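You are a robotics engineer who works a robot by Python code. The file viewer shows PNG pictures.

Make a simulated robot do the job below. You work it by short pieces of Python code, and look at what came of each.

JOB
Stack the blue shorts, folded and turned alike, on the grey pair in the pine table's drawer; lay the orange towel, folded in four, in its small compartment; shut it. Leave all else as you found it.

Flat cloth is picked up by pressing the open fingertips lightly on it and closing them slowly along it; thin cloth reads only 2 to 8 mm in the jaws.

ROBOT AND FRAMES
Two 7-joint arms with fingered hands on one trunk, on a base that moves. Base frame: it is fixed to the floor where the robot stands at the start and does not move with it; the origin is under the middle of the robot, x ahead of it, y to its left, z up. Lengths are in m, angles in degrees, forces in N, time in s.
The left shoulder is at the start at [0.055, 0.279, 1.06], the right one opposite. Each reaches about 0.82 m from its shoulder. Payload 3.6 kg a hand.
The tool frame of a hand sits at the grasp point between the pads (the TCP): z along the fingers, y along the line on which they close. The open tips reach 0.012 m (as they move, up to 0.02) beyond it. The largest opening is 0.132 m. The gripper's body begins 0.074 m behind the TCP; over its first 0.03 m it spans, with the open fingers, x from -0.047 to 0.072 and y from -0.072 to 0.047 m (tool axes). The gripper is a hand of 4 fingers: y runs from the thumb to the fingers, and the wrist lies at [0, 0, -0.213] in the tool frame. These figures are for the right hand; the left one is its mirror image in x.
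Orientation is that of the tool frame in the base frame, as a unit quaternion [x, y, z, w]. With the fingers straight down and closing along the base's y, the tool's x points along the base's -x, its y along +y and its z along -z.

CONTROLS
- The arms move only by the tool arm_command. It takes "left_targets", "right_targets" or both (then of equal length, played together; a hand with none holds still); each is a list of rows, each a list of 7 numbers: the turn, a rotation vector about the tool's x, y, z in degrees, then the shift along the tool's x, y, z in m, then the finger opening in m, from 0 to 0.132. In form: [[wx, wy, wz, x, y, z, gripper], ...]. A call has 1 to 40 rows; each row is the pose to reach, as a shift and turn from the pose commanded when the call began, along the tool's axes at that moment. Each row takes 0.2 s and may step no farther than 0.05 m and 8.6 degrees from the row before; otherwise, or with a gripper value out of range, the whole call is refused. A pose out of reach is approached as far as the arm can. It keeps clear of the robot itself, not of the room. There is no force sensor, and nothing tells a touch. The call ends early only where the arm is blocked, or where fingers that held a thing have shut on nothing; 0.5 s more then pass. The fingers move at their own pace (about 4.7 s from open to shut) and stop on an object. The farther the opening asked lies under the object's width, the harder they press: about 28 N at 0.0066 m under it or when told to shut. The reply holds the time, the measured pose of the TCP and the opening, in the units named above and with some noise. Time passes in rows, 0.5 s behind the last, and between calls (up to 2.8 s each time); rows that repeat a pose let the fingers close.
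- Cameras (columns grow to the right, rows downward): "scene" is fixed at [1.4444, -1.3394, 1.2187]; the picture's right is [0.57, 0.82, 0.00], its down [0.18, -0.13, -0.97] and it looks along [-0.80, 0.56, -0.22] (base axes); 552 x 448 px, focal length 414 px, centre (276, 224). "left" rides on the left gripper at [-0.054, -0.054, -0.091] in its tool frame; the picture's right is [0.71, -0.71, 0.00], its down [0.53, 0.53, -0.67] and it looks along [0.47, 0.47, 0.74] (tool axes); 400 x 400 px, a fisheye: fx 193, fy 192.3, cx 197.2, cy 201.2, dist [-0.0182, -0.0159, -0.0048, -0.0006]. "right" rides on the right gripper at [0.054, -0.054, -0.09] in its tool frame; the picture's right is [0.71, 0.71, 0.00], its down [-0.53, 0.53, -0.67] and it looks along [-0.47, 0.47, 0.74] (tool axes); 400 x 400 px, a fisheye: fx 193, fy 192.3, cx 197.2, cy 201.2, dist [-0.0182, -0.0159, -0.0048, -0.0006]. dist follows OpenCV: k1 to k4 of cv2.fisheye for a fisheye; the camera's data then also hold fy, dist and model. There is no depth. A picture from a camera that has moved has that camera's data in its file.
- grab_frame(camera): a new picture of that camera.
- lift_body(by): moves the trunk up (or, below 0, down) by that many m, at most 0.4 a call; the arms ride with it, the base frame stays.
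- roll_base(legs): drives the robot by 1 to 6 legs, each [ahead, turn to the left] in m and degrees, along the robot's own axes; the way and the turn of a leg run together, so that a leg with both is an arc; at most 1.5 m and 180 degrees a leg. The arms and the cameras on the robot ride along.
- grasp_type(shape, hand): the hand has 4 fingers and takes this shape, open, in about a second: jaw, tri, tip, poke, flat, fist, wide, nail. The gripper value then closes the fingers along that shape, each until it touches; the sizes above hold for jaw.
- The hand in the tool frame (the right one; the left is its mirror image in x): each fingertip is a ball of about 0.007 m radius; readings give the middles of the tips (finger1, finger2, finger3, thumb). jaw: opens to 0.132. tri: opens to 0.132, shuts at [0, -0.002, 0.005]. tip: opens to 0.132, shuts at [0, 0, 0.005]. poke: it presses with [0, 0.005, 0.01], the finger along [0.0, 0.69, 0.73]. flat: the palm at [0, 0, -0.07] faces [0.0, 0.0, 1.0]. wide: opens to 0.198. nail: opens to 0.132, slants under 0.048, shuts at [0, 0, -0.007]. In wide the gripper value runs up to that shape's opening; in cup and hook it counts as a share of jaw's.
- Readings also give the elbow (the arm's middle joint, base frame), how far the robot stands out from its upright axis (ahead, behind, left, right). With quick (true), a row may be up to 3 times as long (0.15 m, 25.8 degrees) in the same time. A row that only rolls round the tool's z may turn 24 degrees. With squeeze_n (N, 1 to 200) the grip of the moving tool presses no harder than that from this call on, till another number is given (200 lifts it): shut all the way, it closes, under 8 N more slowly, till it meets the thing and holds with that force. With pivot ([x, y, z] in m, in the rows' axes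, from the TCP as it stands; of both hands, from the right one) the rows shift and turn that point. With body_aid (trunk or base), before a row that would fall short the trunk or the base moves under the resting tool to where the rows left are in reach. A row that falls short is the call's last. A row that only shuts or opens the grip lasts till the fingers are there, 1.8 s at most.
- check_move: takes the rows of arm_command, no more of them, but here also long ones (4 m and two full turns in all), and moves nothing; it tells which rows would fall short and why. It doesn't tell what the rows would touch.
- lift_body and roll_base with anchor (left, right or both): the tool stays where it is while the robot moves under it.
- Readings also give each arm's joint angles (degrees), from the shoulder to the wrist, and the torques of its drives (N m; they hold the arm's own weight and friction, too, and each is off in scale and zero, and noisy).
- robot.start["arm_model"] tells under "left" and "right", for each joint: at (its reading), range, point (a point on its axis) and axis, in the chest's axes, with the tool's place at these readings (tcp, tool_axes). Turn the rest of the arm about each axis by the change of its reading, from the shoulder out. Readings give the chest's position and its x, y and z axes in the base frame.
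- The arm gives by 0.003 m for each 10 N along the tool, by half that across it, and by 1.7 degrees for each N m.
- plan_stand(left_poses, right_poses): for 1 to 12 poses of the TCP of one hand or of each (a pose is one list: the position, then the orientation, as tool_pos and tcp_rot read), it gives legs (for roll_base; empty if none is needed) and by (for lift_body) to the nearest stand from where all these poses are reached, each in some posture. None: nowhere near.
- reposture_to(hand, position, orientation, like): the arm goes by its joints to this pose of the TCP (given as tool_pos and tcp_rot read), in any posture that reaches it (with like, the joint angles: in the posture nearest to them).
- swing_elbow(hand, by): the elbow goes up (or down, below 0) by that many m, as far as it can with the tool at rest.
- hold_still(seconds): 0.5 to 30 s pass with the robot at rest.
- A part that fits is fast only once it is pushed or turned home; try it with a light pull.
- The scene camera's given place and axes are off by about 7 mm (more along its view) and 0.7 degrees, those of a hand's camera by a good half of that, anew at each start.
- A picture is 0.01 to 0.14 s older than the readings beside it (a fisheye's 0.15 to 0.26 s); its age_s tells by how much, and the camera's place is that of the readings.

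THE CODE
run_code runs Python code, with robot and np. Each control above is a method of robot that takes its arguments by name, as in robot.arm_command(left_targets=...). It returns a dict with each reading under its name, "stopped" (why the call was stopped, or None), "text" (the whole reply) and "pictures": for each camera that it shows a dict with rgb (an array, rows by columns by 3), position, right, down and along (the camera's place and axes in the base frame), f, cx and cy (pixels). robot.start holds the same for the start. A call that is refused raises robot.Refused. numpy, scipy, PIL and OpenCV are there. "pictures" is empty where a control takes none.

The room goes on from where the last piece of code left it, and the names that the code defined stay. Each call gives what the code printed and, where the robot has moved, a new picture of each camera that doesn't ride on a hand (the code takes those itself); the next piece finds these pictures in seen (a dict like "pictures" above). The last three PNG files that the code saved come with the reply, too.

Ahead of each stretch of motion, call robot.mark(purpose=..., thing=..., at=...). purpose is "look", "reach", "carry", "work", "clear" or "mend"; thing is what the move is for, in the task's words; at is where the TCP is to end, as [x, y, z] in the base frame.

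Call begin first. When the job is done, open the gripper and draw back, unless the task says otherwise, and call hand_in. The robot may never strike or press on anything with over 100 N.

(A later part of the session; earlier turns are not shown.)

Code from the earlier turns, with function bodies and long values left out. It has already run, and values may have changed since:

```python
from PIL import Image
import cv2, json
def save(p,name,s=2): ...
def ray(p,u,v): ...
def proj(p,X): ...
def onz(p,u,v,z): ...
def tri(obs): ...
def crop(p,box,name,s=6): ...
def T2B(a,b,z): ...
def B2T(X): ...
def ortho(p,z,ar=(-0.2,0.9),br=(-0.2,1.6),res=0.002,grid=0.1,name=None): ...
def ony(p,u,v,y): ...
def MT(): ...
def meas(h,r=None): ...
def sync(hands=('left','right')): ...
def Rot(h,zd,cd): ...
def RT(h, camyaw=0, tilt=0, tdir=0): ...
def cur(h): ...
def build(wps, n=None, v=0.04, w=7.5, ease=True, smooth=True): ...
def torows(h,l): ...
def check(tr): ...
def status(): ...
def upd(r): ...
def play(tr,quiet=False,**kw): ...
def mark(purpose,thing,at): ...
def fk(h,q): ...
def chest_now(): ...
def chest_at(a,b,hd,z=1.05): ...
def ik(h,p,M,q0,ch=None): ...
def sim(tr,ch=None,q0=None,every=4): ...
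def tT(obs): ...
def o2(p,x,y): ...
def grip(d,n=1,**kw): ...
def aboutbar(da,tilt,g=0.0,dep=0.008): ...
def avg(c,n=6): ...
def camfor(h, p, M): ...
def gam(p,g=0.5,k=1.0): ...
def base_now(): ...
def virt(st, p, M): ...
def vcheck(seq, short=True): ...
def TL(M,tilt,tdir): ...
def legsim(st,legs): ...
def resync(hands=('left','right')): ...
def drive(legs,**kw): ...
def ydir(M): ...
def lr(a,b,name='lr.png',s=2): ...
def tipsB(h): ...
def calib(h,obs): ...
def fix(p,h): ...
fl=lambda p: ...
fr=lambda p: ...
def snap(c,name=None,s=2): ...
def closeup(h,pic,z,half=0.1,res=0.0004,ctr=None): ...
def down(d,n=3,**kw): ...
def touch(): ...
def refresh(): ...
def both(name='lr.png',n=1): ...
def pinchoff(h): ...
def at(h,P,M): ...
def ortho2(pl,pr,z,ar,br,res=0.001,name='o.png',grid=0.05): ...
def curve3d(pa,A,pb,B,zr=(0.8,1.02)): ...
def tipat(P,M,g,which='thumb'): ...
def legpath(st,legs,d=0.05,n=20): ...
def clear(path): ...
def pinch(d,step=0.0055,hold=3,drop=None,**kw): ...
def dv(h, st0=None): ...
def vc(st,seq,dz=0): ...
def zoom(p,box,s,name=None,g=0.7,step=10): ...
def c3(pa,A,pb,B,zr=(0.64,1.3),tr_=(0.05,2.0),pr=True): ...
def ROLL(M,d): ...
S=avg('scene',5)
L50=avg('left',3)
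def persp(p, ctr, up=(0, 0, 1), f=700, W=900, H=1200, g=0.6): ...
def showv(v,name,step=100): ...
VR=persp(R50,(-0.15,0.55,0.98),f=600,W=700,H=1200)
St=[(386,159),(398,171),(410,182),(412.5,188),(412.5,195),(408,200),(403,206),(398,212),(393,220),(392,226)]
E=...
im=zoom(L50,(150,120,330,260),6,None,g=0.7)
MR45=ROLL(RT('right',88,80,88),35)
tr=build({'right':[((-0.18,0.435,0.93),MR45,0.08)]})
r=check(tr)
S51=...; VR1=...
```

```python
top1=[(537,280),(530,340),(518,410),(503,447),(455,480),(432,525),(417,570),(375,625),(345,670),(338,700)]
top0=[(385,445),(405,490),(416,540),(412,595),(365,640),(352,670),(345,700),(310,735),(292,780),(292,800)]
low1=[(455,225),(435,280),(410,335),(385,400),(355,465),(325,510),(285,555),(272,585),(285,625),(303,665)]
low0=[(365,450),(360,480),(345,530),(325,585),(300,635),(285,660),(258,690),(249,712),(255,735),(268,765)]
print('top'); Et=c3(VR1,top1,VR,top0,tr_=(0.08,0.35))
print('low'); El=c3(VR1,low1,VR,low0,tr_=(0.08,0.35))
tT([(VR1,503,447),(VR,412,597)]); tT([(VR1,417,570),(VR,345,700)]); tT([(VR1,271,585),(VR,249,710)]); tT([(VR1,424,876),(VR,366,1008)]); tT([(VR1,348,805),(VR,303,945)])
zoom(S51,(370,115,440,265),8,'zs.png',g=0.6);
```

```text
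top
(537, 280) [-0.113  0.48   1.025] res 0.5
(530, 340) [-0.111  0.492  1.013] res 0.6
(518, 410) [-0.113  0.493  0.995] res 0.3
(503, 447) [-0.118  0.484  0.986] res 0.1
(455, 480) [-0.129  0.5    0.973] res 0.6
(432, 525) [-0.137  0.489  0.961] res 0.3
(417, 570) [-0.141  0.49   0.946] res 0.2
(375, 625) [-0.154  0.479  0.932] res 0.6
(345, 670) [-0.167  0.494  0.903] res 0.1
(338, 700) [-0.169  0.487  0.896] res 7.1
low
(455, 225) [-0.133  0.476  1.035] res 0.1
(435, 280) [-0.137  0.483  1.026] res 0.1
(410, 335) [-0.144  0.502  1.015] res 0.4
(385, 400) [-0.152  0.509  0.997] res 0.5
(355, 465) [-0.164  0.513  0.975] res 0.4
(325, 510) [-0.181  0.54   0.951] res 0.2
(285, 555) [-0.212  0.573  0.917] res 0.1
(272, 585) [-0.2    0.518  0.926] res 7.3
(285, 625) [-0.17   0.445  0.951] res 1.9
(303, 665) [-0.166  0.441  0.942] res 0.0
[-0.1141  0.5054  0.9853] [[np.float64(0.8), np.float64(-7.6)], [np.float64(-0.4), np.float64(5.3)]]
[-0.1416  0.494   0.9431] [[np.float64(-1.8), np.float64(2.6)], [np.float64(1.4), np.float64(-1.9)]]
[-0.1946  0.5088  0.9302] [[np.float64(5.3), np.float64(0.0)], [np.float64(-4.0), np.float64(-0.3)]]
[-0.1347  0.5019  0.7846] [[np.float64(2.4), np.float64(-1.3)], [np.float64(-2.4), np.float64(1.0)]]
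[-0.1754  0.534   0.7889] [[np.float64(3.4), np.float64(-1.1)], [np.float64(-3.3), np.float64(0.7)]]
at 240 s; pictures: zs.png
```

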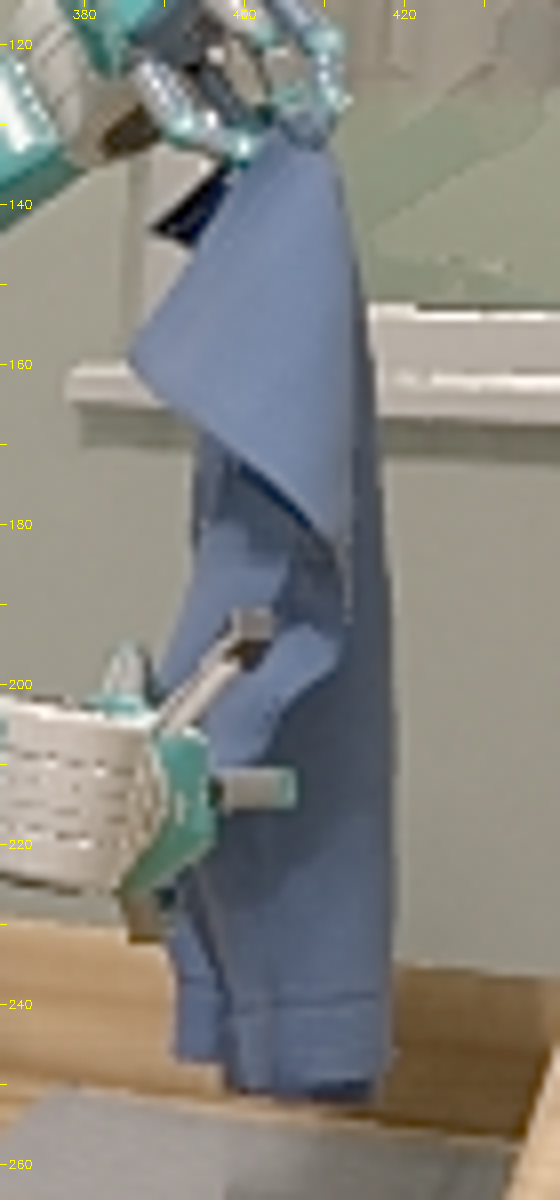

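```python
MRg=ROLL(RT('right',108,84,108),20)
tr=build({'right':[((-0.135,0.465,0.98),ROLL(RT('right',104,83,104),23),0.105),((-0.15,0.526,0.995),MRg,0.105)]},v=0.018)
r=check(tr); sim(tr,every=100)
if 'every row' in r['text']:
    play(tr)
    R52=avg('right',2); L52,R52=both(n=3); S52=avg('scene',3); zoom(S52,(370,115,440,265),7,'zs.png',g=0.6)
    print([np.round(B2T(t),3) for t in tipsB('right')])
```

```text
every row is in reach
right fingertips at the last pose, as now bent (base frame): [[0.459, -0.027, 1.014], [0.449, -0.048, 0.953], [0.407, -0.093, 0.975], [0.417, -0.072, 1.036]]
right 0 [-0.173  0.436  0.936] [  49.   76.  -53.  102.  -13.   53. -105.] e 0.0 0.0 elb [-0.42  0.08  1.02]
right 9 [-0.15   0.526  0.995] [  65.   55.  -54.   85.  -19.   69. -109.] e 0.0 0.0 elb [-0.33  0.16  1.01]
left T [-0.1587  0.5602  1.2199] err [ 0.0013  0.0002 -0.0001] rerr 0.1 gap 0.0172 q [127.2, 28.5, -59.5, 82.2, -97.9, 89.5, 17.6] elb [-0.3119  0.8873  1.2652]
right T [-0.1489  0.5257  0.9949] err [ 0.0011 -0.0003 -0.0001] rerr 0.3 gap 0.1031 q [65.1, 55.5, -53.3, 84.7, -18.7, 69.1, -108.8] elb [-0.326   0.1638  1.0061]
base [-0.6194  0.6388] hd -0.1 chest [-0.6021  0.6384  1.052 ] t 242.7
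[array([-0.101,  0.551,  1.019]), array([-0.125,  0.533,  0.941]), array([-0.2  ,  0.511,  0.969]), array([-0.176,  0.528,  1.048])]
at 243 s; pictures: scene, lr.png, zs.png
```

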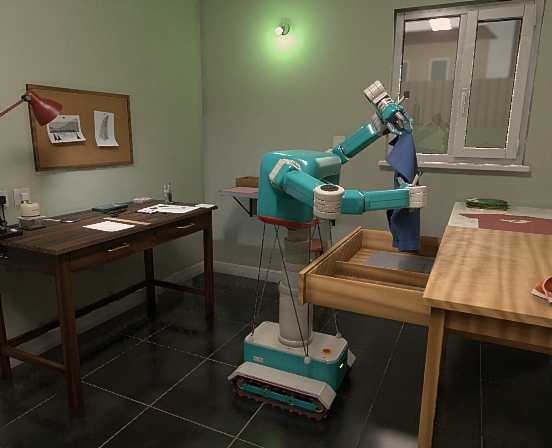

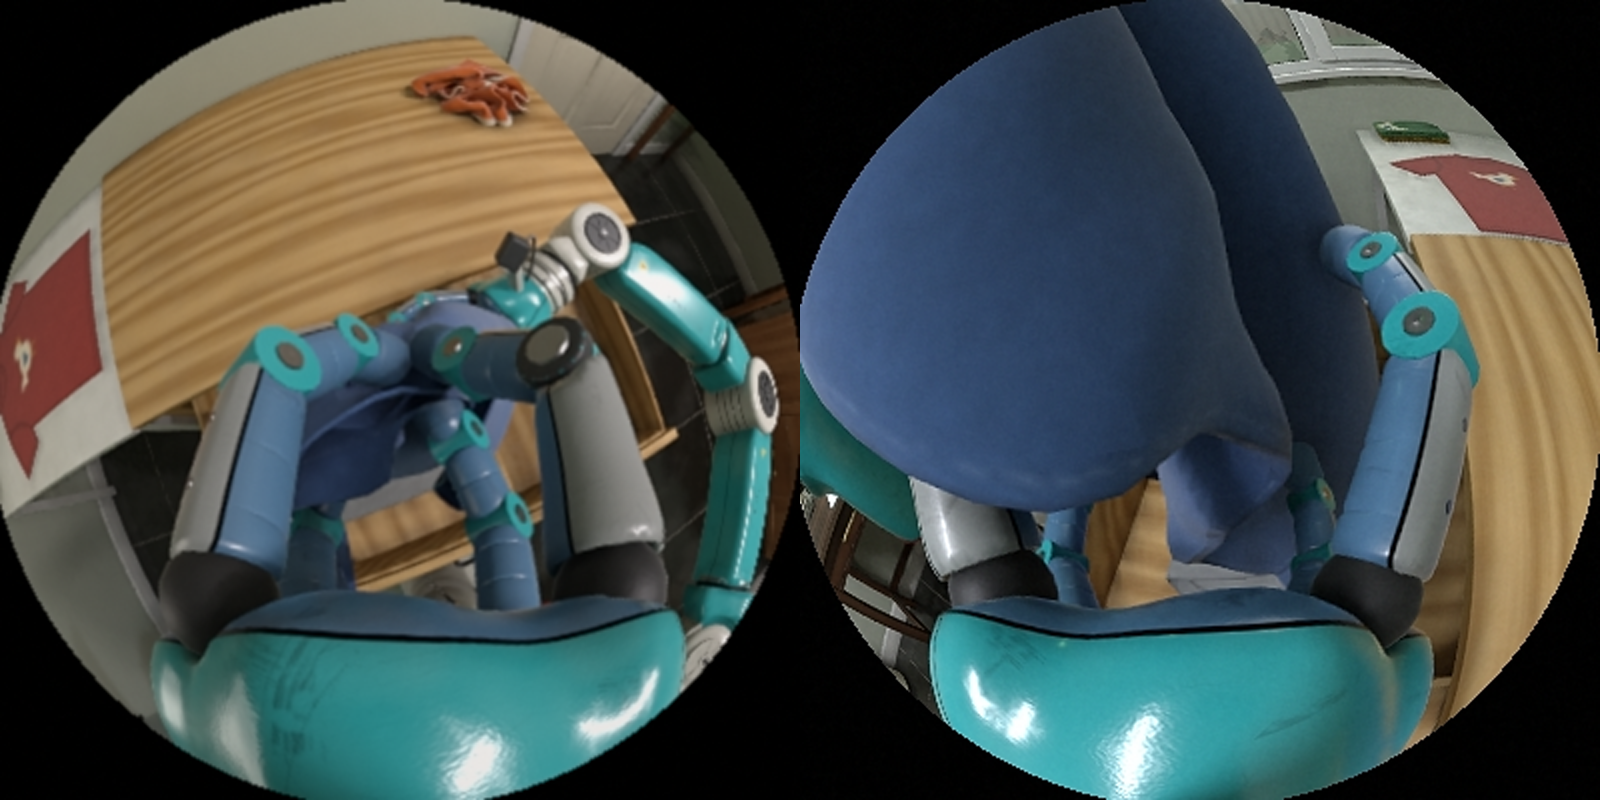

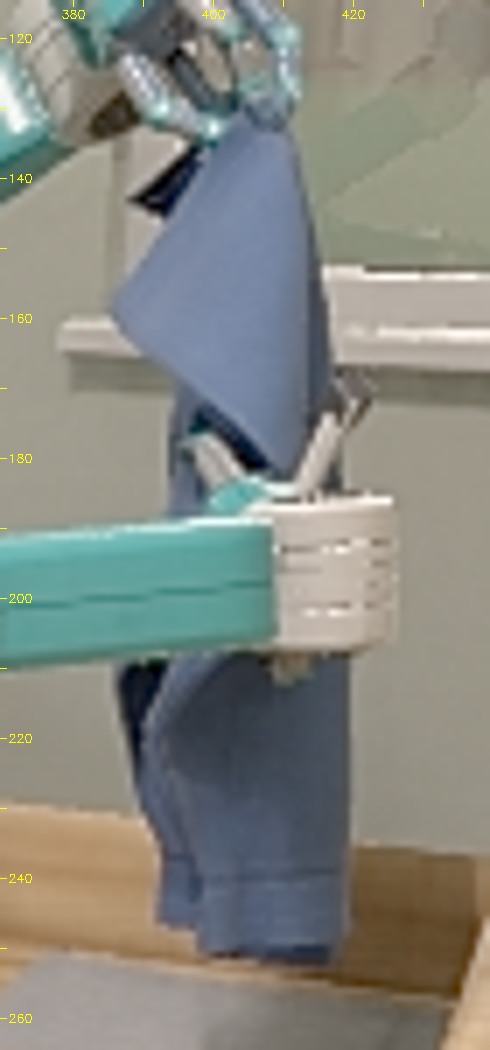

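```python
p0=cur('right')[0]
n=18; l=[]
for i in range(1,n+1):
    f=i/n; g=0.105*(1-f); g=0 if g<0.008 else g
    l.append((p0+np.array([-0.006,-0.002,0.002])*f,MRg,g))
l+=[(l[-1][0],MRg,0)]*2
r=play({'right':l},squeeze_n=25)
print(r['right_fingertips'],r['stopped'])
L53,R53=both(n=2); S53=avg('scene',2); zoom(S53,(370,115,440,265),7,'zs.png',g=0.6);
```

```text
left T [-0.1586  0.5602  1.2198] err [ 0.0014  0.0002 -0.0002] rerr 0.1 gap 0.0172 q [127.2, 28.6, -59.5, 82.2, -97.9, 89.5, 17.6] elb [-0.3119  0.8873  1.2652]
right T [-0.1551  0.5244  0.9969] err [ 0.0009  0.0004 -0.0001] rerr 0.4 gap 0.0208 q [64.5, 56.6, -52.9, 86.7, -18.6, 68.3, -108.4] elb [-0.33    0.159   1.0072]
base [-0.6194  0.6388] hd -0.1 chest [-0.6021  0.6384  1.052 ] t 249.6
[[0.0094, -0.0004, 0.0013], [0.0003, 0.008, 0.001], [-0.0093, -0.0003, 0.0008], [-0.0002, -0.0119, 0.0015]] None
at 251 s; pictures: scene, lr.png, zs.png
```

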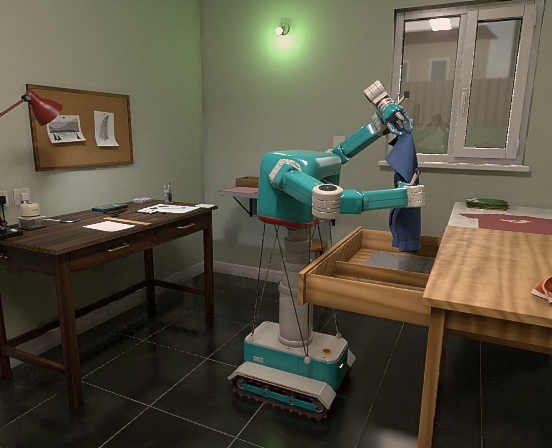

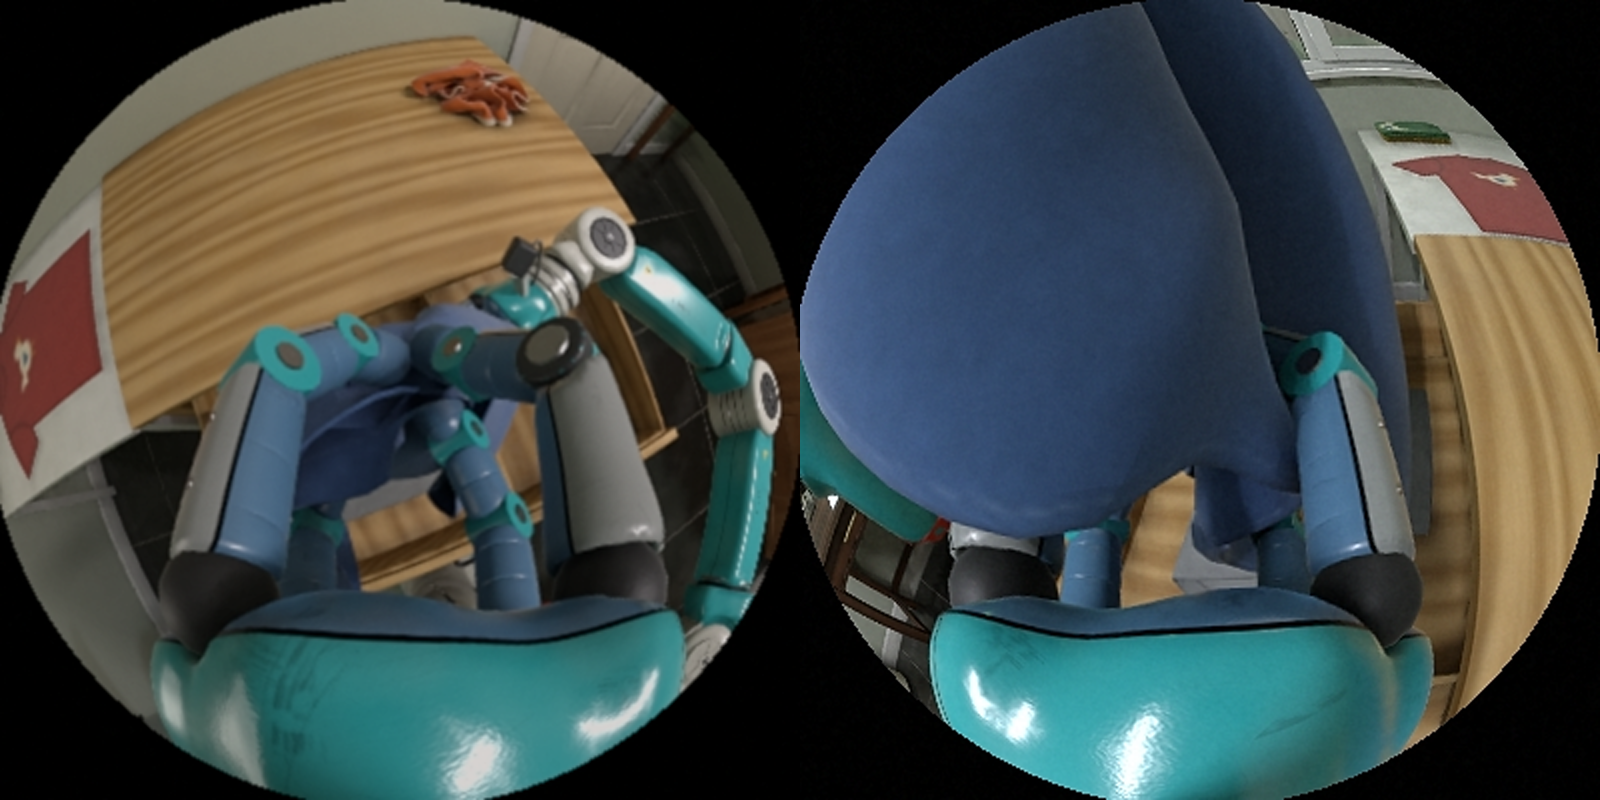

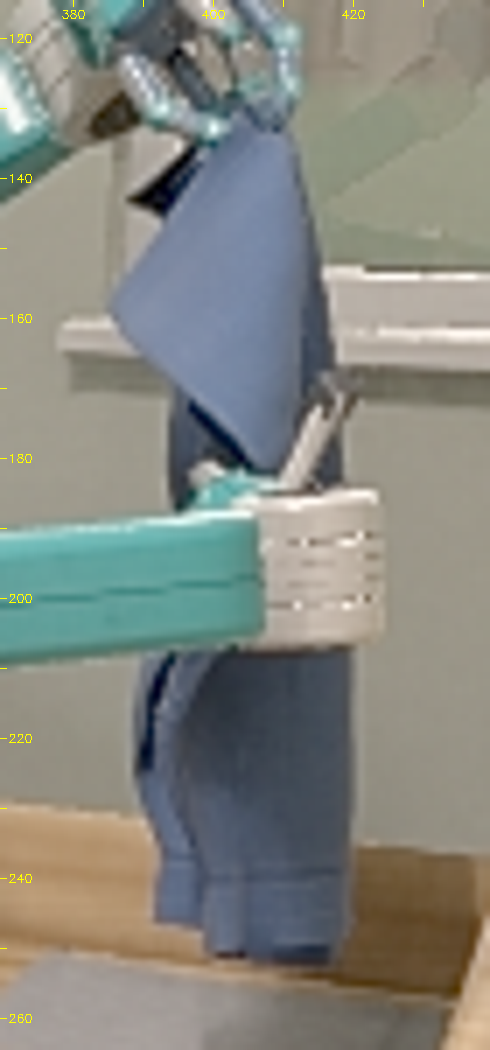

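```python
MLf=RT('left',-21,92,-21); MRf=ROLL(RT('right',45,88,45),10)
tr=build({'left':[((-0.12,0.62,1.285),RT('left',-22,60,-22),0),((0.145,0.655,1.285),MLf,0)],
          'right':[((-0.12,0.515,1.09),ROLL(RT('right',85,86,85),15),0),((0.165,0.545,1.095),MRf,0)]},v=0.03)
r=check(tr); sim(tr,every=5)
print([round(np.linalg.norm(a[0]-b[0]),3) for a,b in zip(tr['left'],tr['right'])])
```

```text
every row is in reach
left fingertips at the last pose, as now bent (base frame): [[0.626, 0.204, 1.289], [0.628, 0.207, 1.276], [0.626, 0.194, 1.28], [0.629, 0.191, 1.292]]
right fingertips at the last pose, as now bent (base frame): [[0.706, 0.112, 1.1], [0.704, 0.112, 1.087], [0.692, 0.116, 1.09], [0.693, 0.117, 1.104]]
left 0 [-0.157  0.568  1.23 ] [127.  30. -59.  84. -99.  89.  17.] e 0.0 0.0 elb [-0.31  0.9   1.27]
left 5 [-0.09   0.631  1.285] [ 122.   42.  -59.   90. -113.   78.   15.] e 0.0 0.0 elb [-0.31  0.96  1.25]
left 10 [0.034 0.651 1.285] [ 113.   40.  -63.   79. -133.   55.   13.] e 0.0 0.0 elb [-0.28  0.97  1.21]
left 14 [0.145 0.655 1.285] [ 111.   27.  -65.   45. -139.   29.    6.] e 0.0 0.0 elb [-0.27  0.9   1.18]
right 0 [-0.154  0.522  1.011] [  65.   58.  -52.   89.  -18.   65. -107.] e 0.0 0.0 elb [-0.33  0.15  1.01]
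right 5 [-0.091  0.516  1.092] [ 69.  68. -51.  99. -22.  35. -98.] e 0.0 0.0 elb [-0.35  0.13  1.06]
right 10 [0.042 0.527 1.095] [ 81.  57. -61.  81. -30.  20. -94.] e 0.0 0.0 elb [-0.31  0.18  1.07]
right 14 [0.165 0.545 1.095] [  88.   35.  -62.   44.  -32.   21. -100.] e 0.0 0.0 elb [-0.26  0.3   1.07]
[np.float64(0.224), np.float64(0.22), np.float64(0.22), np.float64(0.221), np.float64(0.223), np.float64(0.225), np.float64(0.226), np.float64(0.227), np.float64(0.228), np.float64(0.228), np.float64(0.227), np.float64(0.226), np.float64(0.224), np.float64(0.222), np.float64(0.22)]
at 253 s; pictures: scene
```

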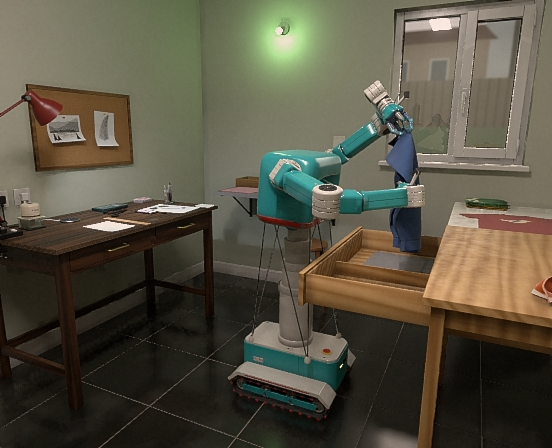

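```python
tr=build({'left':[((-0.12,0.615,1.285),RT('left',-22,60,-22),0),((0.15,0.65,1.285),MLf,0)],
          'right':[((-0.12,0.52,1.092),ROLL(RT('right',85,86,85),15),0),((0.17,0.545,1.097),MRf,0)]},v=0.03)
mark('work','blue shorts',(0.17,0.545,1.097))
r=play(tr); print(r['right_fingertips'],r['left_fingertips'],r['stopped'])
L54,R54=both(n=2); L54,R54=both(n=2); S54=avg('scene',2); zoom(S54,(420,90,552,270),6,'zs.png',g=0.6);
```

```text
left T [0.1516 0.65   1.2842] err [ 0.0016  0.     -0.0008] rerr 0.3 gap 0.0172 q [111.6, 24.5, -65.3, 40.8, -136.5, 27.6, 3.2] elb [-0.2674  0.8876  1.1798]
right T [0.1703 0.5448 1.0966] err [ 0.0003 -0.0002 -0.0004] rerr 0.4 gap 0.02 q [88.9, 33.4, -59.7, 40.5, -33.1, 23.2, -100.3] elb [-0.2547  0.3042  1.0729]
base [-0.6194  0.6388] hd -0.1 chest [-0.6018  0.6385  1.0524] t 256.8
[[0.0094, -0.0004, 0.0013], [0.0003, 0.008, 0.001], [-0.0082, 0.0002, 0.0015], [0.0001, -0.0094, 0.002]] [[-0.0067, -0.0001, 0.0022], [-0.0004, 0.0128, 0.004], [0.0064, 0.0002, 0.0], [-0.0007, -0.0107, 0.0038]] None
at 259 s; pictures: scene, lr.png, zs.png
```

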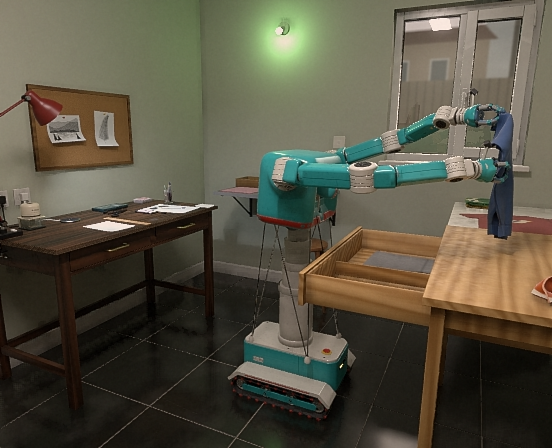

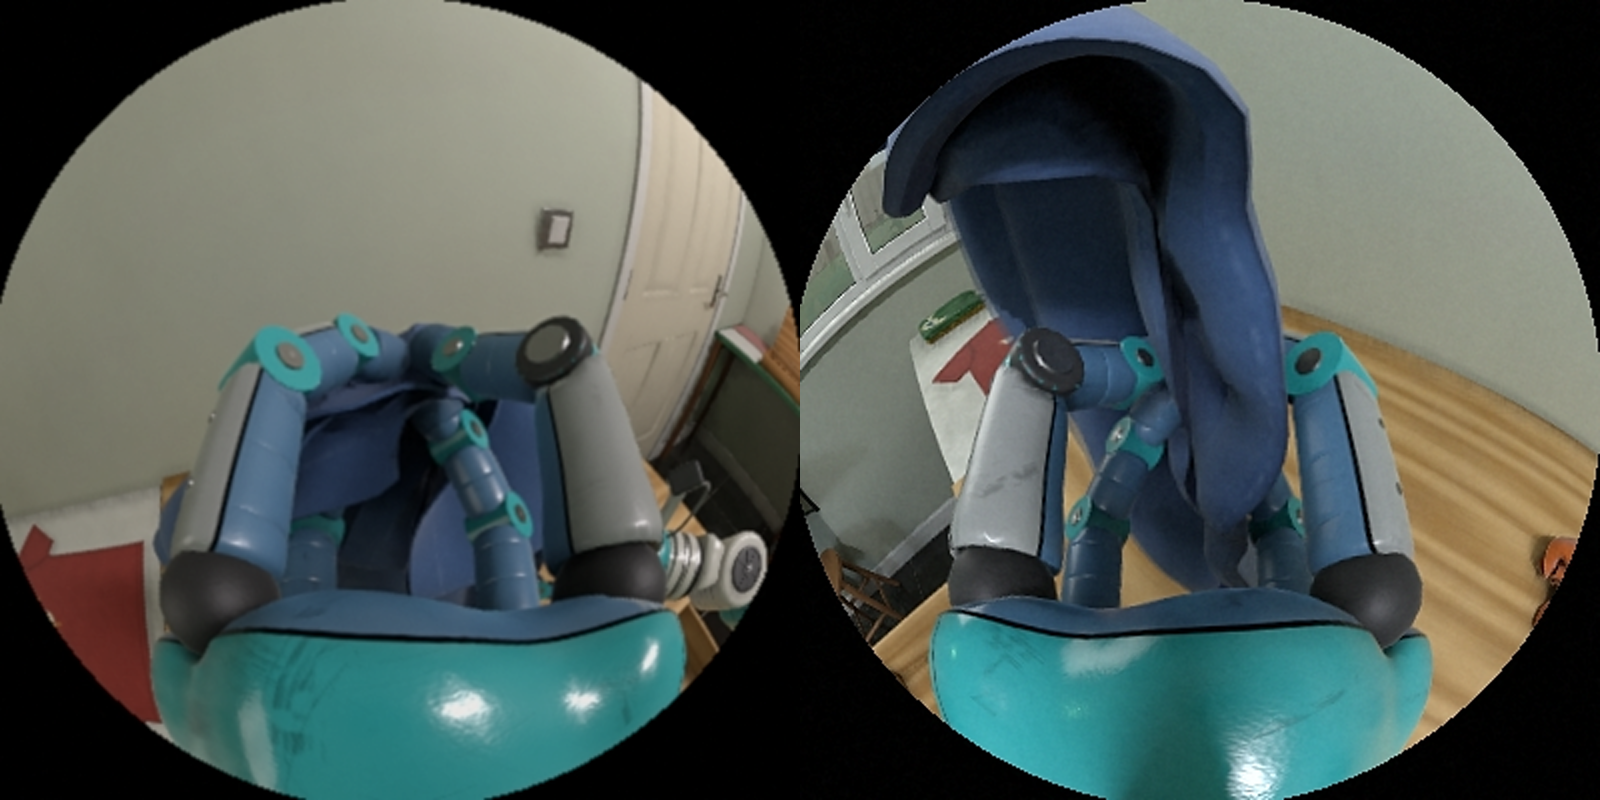

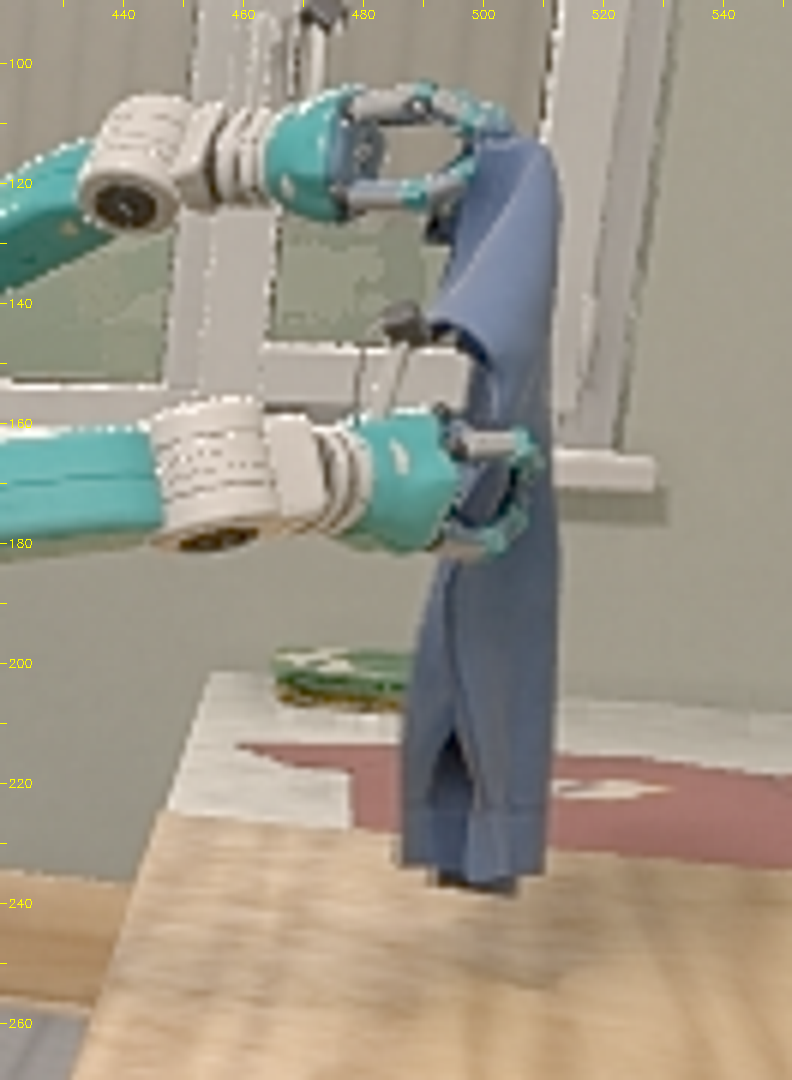

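```python
WR=[((0.15,0.545,1.06),ROLL(RT('right',50,86,50),10),0),((0.105,0.545,1.015),ROLL(RT('right',58,82,58),8),0),((0.02,0.545,0.925),ROLL(RT('right',72,72,72),4),0),((-0.05,0.545,0.84),ROLL(RT('right',80,62,80),0),0)]
WL=[((0.13,0.65,1.25),RT('left',-21,88,-21),0),((0.08,0.652,1.205),RT('left',-21,80,-21),0),((-0.01,0.655,1.112),RT('left',-22,65,-22),0),((-0.09,0.655,1.022),RT('left',-22,50,-22),0)]
tr=build({'left':WL,'right':WR},v=0.025)
r=check(tr)
print([round(float(np.linalg.norm(a[0]-b[0])),3) for a,b in zip(tr['left'],tr['right'])])
if 'every row' in r['text']:
    mark('work','blue shorts',(-0.05,0.545,0.84))
    r=play(tr); print(r['right_fingertips'],r['left_fingertips'],r['stopped'])
    L55,R55=both(n=1); L55,R55=both(n=2); S55=avg('scene',2); zoom(S55,(380,130,540,290),6,'zs.png',g=0.6);
```

```text
every row is in reach
left fingertips at the last pose, as now bent (base frame): [[0.427, 0.084, 1.024], [0.419, 0.087, 1.013], [0.421, 0.074, 1.018], [0.431, 0.072, 1.026]]
right fingertips at the last pose, as now bent (base frame): [[0.518, 0.01, 0.845], [0.52, 0.004, 0.834], [0.509, 0.0, 0.834], [0.505, 0.006, 0.845]]
[0.217, 0.218, 0.218, 0.219, 0.219, 0.22, 0.22, 0.22, 0.22, 0.219, 0.219, 0.218, 0.218, 0.217, 0.217, 0.216]
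left T [-0.0893  0.6554  1.0218] err [ 0.0007  0.0004 -0.0002] rerr 0.2 gap 0.0172 q [100.1, 43.4, -69.4, 111.7, -123.5, 75.0, 29.0] elb [-0.2695  1.004   1.143 ]
right T [-0.0499  0.5454  0.8396] err [ 0.0001  0.0004 -0.0004] rerr 0.2 gap 0.0194 q [68.0, 50.9, -69.4, 80.9, -42.2, 38.6, -115.0] elb [-0.3096  0.1876  0.9981]
base [-0.6194  0.6388] hd -0.1 chest [-0.6019  0.6384  1.0516] t 264.5
[[0.0094, -0.0004, 0.0013], [0.0003, 0.008, 0.001], [-0.0095, -0.0005, 0.0015], [0.0001, -0.0094, 0.002]] [[-0.0067, -0.0001, 0.0022], [-0.0004, 0.0128, 0.004], [0.0064, 0.0002, 0.0], [-0.0007, -0.0107, 0.0038]] None
at 265 s; pictures: scene, lr.png, zs.png
```

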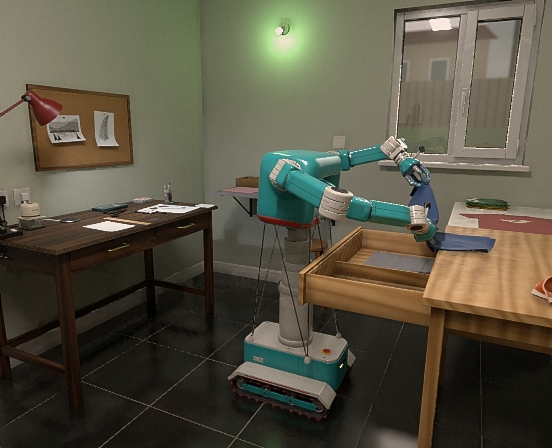

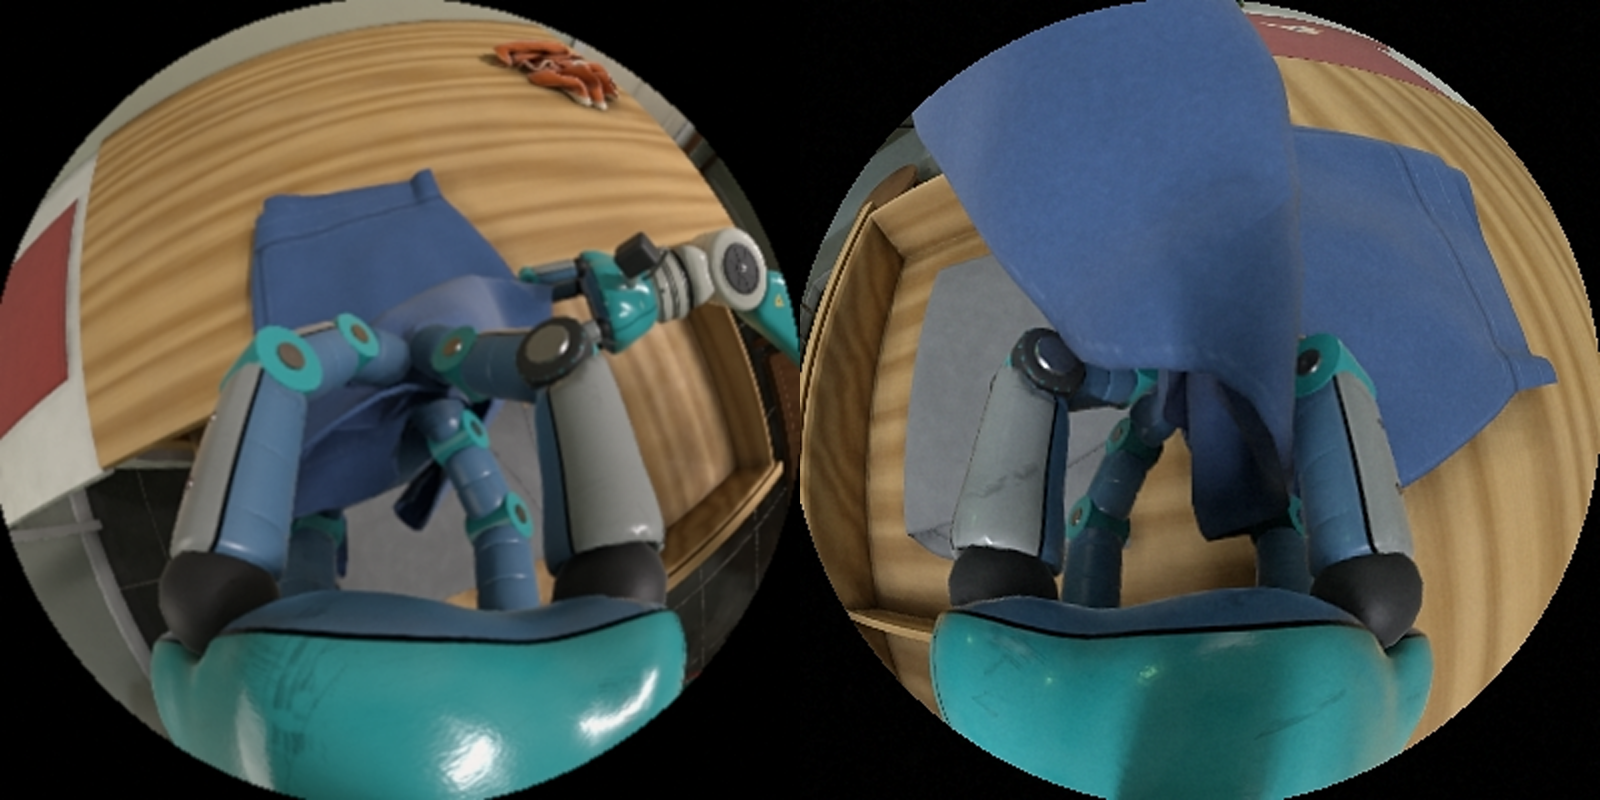

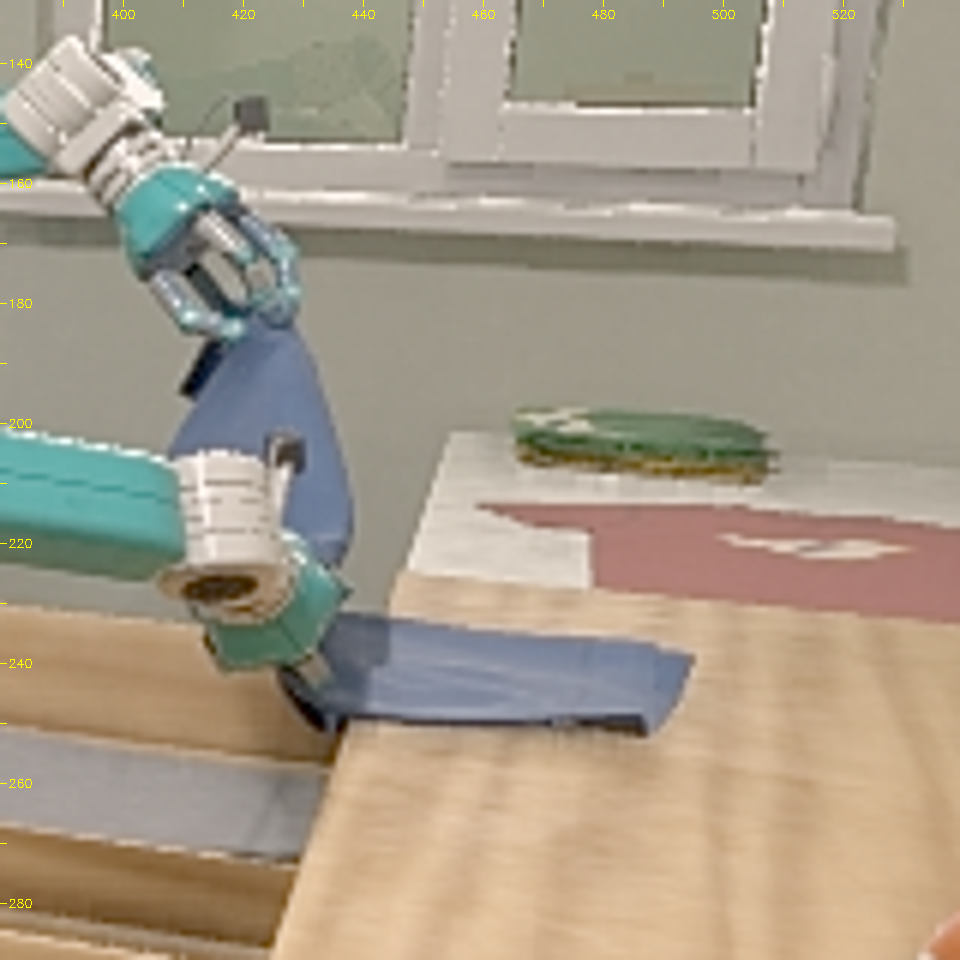

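```python
a=ortho(gam(L55,0.7),0.81,ar=(-0.15,0.3),br=(0.4,0.9),res=0.0008,grid=0.05)
b=ortho(gam(R55,0.7),0.81,ar=(-0.15,0.3),br=(0.4,0.9),res=0.0008,grid=0.05)
Image.fromarray(np.hstack([a,b])).save('o.png')
```

```text
at 265 s; pictures: o.png
```

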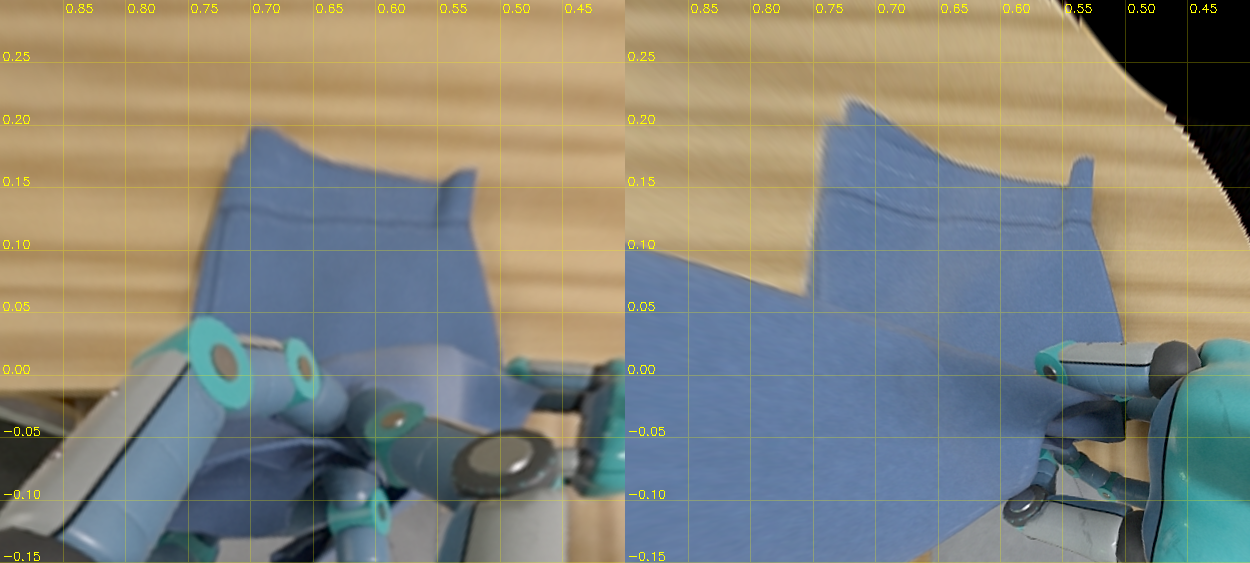

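```python
MRh=ROLL(RT('right',80,56,80),-28)
WR=[((-0.06,0.545,0.815),ROLL(RT('right',80,60,80),-10),0),((-0.066,0.545,0.79),ROLL(RT('right',80,57,80),-22),0),((-0.068,0.545,0.78),MRh,0)]
WL=[((-0.115,0.66,0.91),RT('left',-23,44,-23),0),((-0.135,0.665,0.81),RT('left',-25,38,-25),0),((-0.185,0.665,0.745),RT('left',-28,35,-28),0)]
tr=build({'left':WL,'right':WR},v=0.025)
r=check(tr); sim(tr,every=100)
if 'every row' in r['text']:
    r=play(tr); print(r['right_fingertips'],r['left_fingertips'],r['stopped'])
    L56,R56=both(n=1); L56,R56=both(n=2); S56=avg('scene',2); zoom(S56,(350,170,510,300),7,'zs.png',g=0.6);
```

```text
every row is in reach
left fingertips at the last pose, as now bent (base frame): [[0.341, 0.044, 0.746], [0.331, 0.047, 0.737], [0.332, 0.034, 0.742], [0.344, 0.031, 0.747]]
right fingertips at the last pose, as now bent (base frame): [[0.498, 0.001, 0.786], [0.506, -0.003, 0.777], [0.497, -0.01, 0.772], [0.488, -0.005, 0.781]]
left 0 [-0.092  0.655  1.013] [  99.   43.  -70.  112. -124.   75.   29.] e 0.0 0.0 elb [-0.27  1.    1.14]
left 13 [-0.185  0.665  0.745] [  76.   35.  -88.  117. -146.   70.   38.] e 0.0 0.0 elb [-0.27  1.    0.99]
right 0 [-0.051  0.545  0.838] [  68.   51.  -69.   80.  -42.   39. -116.] e 0.0 0.0 elb [-0.31  0.19  1.  ]
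right 13 [-0.068  0.545  0.78 ] [  64.   48.  -70.   81.  -53.   38. -138.] e 0.0 0.0 elb [-0.31  0.19  0.97]
left T [-0.1853  0.665   0.7458] err [-0.0003  0.      0.0008] rerr 0.3 gap 0.0172 q [76.2, 35.2, -88.2, 118.0, -145.8, 69.8, 37.9] elb [-0.27    1.003   0.9929]
right T [-0.0669  0.545   0.7796] err [ 0.0011 -0.     -0.0004] rerr 0.3 gap 0.0192 q [64.7, 48.9, -71.2, 81.5, -51.6, 36.9, -138.7] elb [-0.3129  0.1921  0.976 ]
base [-0.6194  0.6388] hd -0.1 chest [-0.6019  0.6387  1.0506] t 268.5
[[0.0074, -0.0008, 0.0013], [0.0003, 0.008, 0.001], [-0.0095, -0.0005, 0.0015], [0.0001, -0.0094, 0.002]] [[-0.0065, 0.0, 0.0007], [-0.0004, 0.0128, 0.004], [0.0064, 0.0002, 0.0], [-0.0007, -0.0107, 0.0038]] None
at 269 s; pictures: scene, lr.png, zs.png
```

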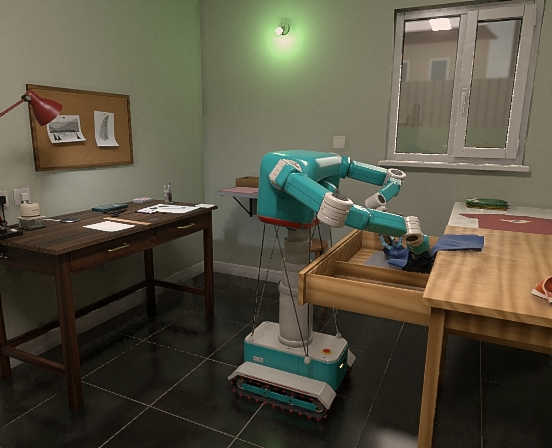

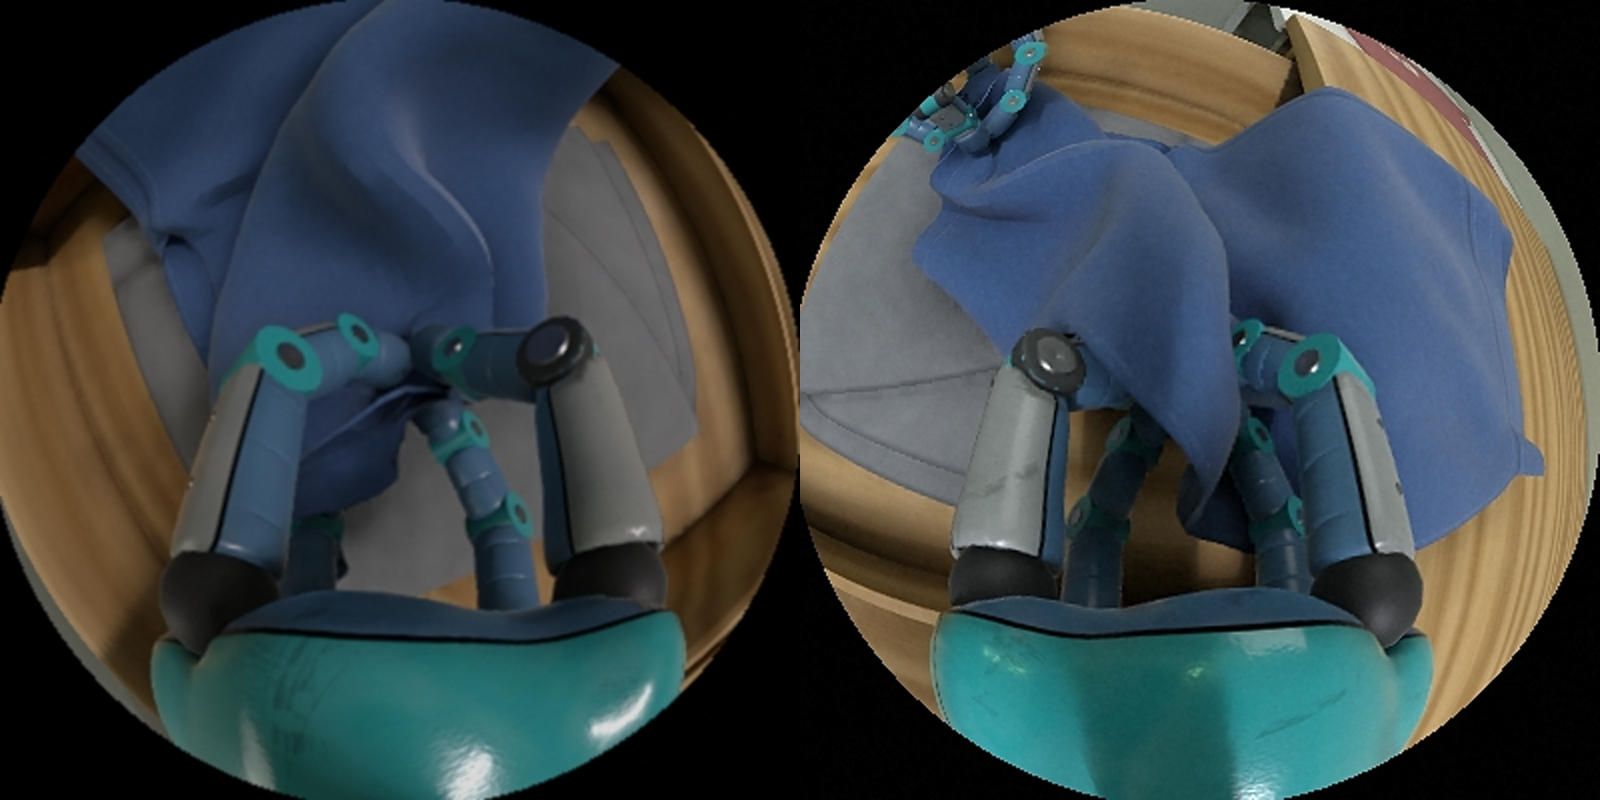

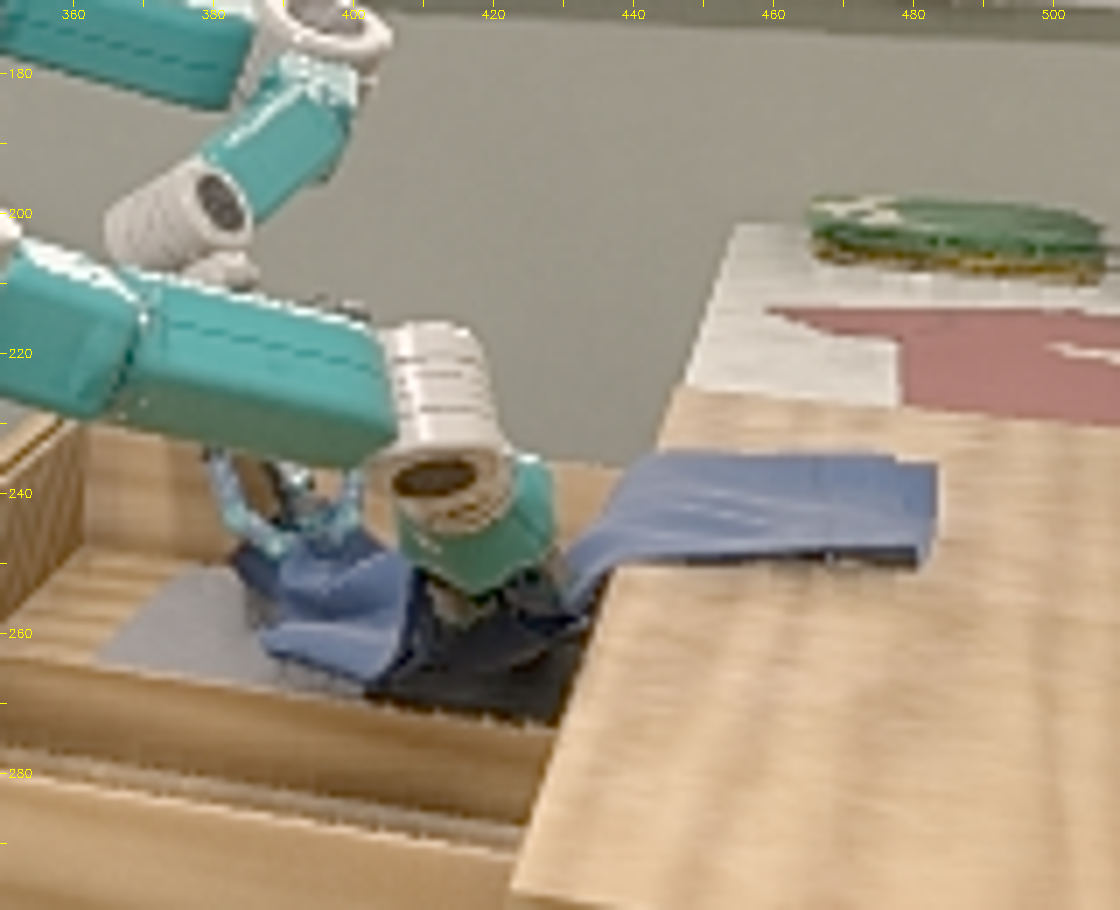

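```python
L56,R56=both(n=4); S56=avg('scene',3)
zoom(L56,(20,20,180,200),6,'zl.png',g=0.55); zoom(R56,(130,20,380,250),5,'zr.png',g=0.6)
Ls=[(39,79),(50,91),(62,102),(70,114),(79,125),(83,140),(95,170)]
Rs=[(262,43),(250,47),(235,58),(215,70),(203,74),(190,73),(180,72)]
c3(L56,Ls,R56,Rs,tr_=(0.08,0.4))
for u,v in [(371,237),(353,117),(347,103)]: print(np.round(B2T(onz(R56,u,v,0.818)),3))
for u,v in [(480,251),(483,236),(477,235)]: print(np.round(B2T(onz(S56,u,v,0.81)),3))
```

```text
(39, 79) [-0.029  0.741  0.756] res 0.1
(50, 91) [-0.035  0.743  0.734] res 0.0
(62, 102) [-0.047  0.742  0.717] res 0.1
(70, 114) [-0.062  0.74   0.71 ] res 0.1
(79, 125) [-0.08   0.735  0.708] res 0.0
(83, 140) [-0.086  0.746  0.688] res 7.0
(95, 170) [-0.106  0.77   0.641] res 25.0
[0.153 0.529 0.818]
[0.184 0.727 0.818]
[0.183 0.76  0.818]
[0.141 0.456 0.81 ]
[0.156 0.69  0.81 ]
[0.135 0.698 0.81 ]
at 269 s; pictures: lr.png, zl.png, zr.png
```

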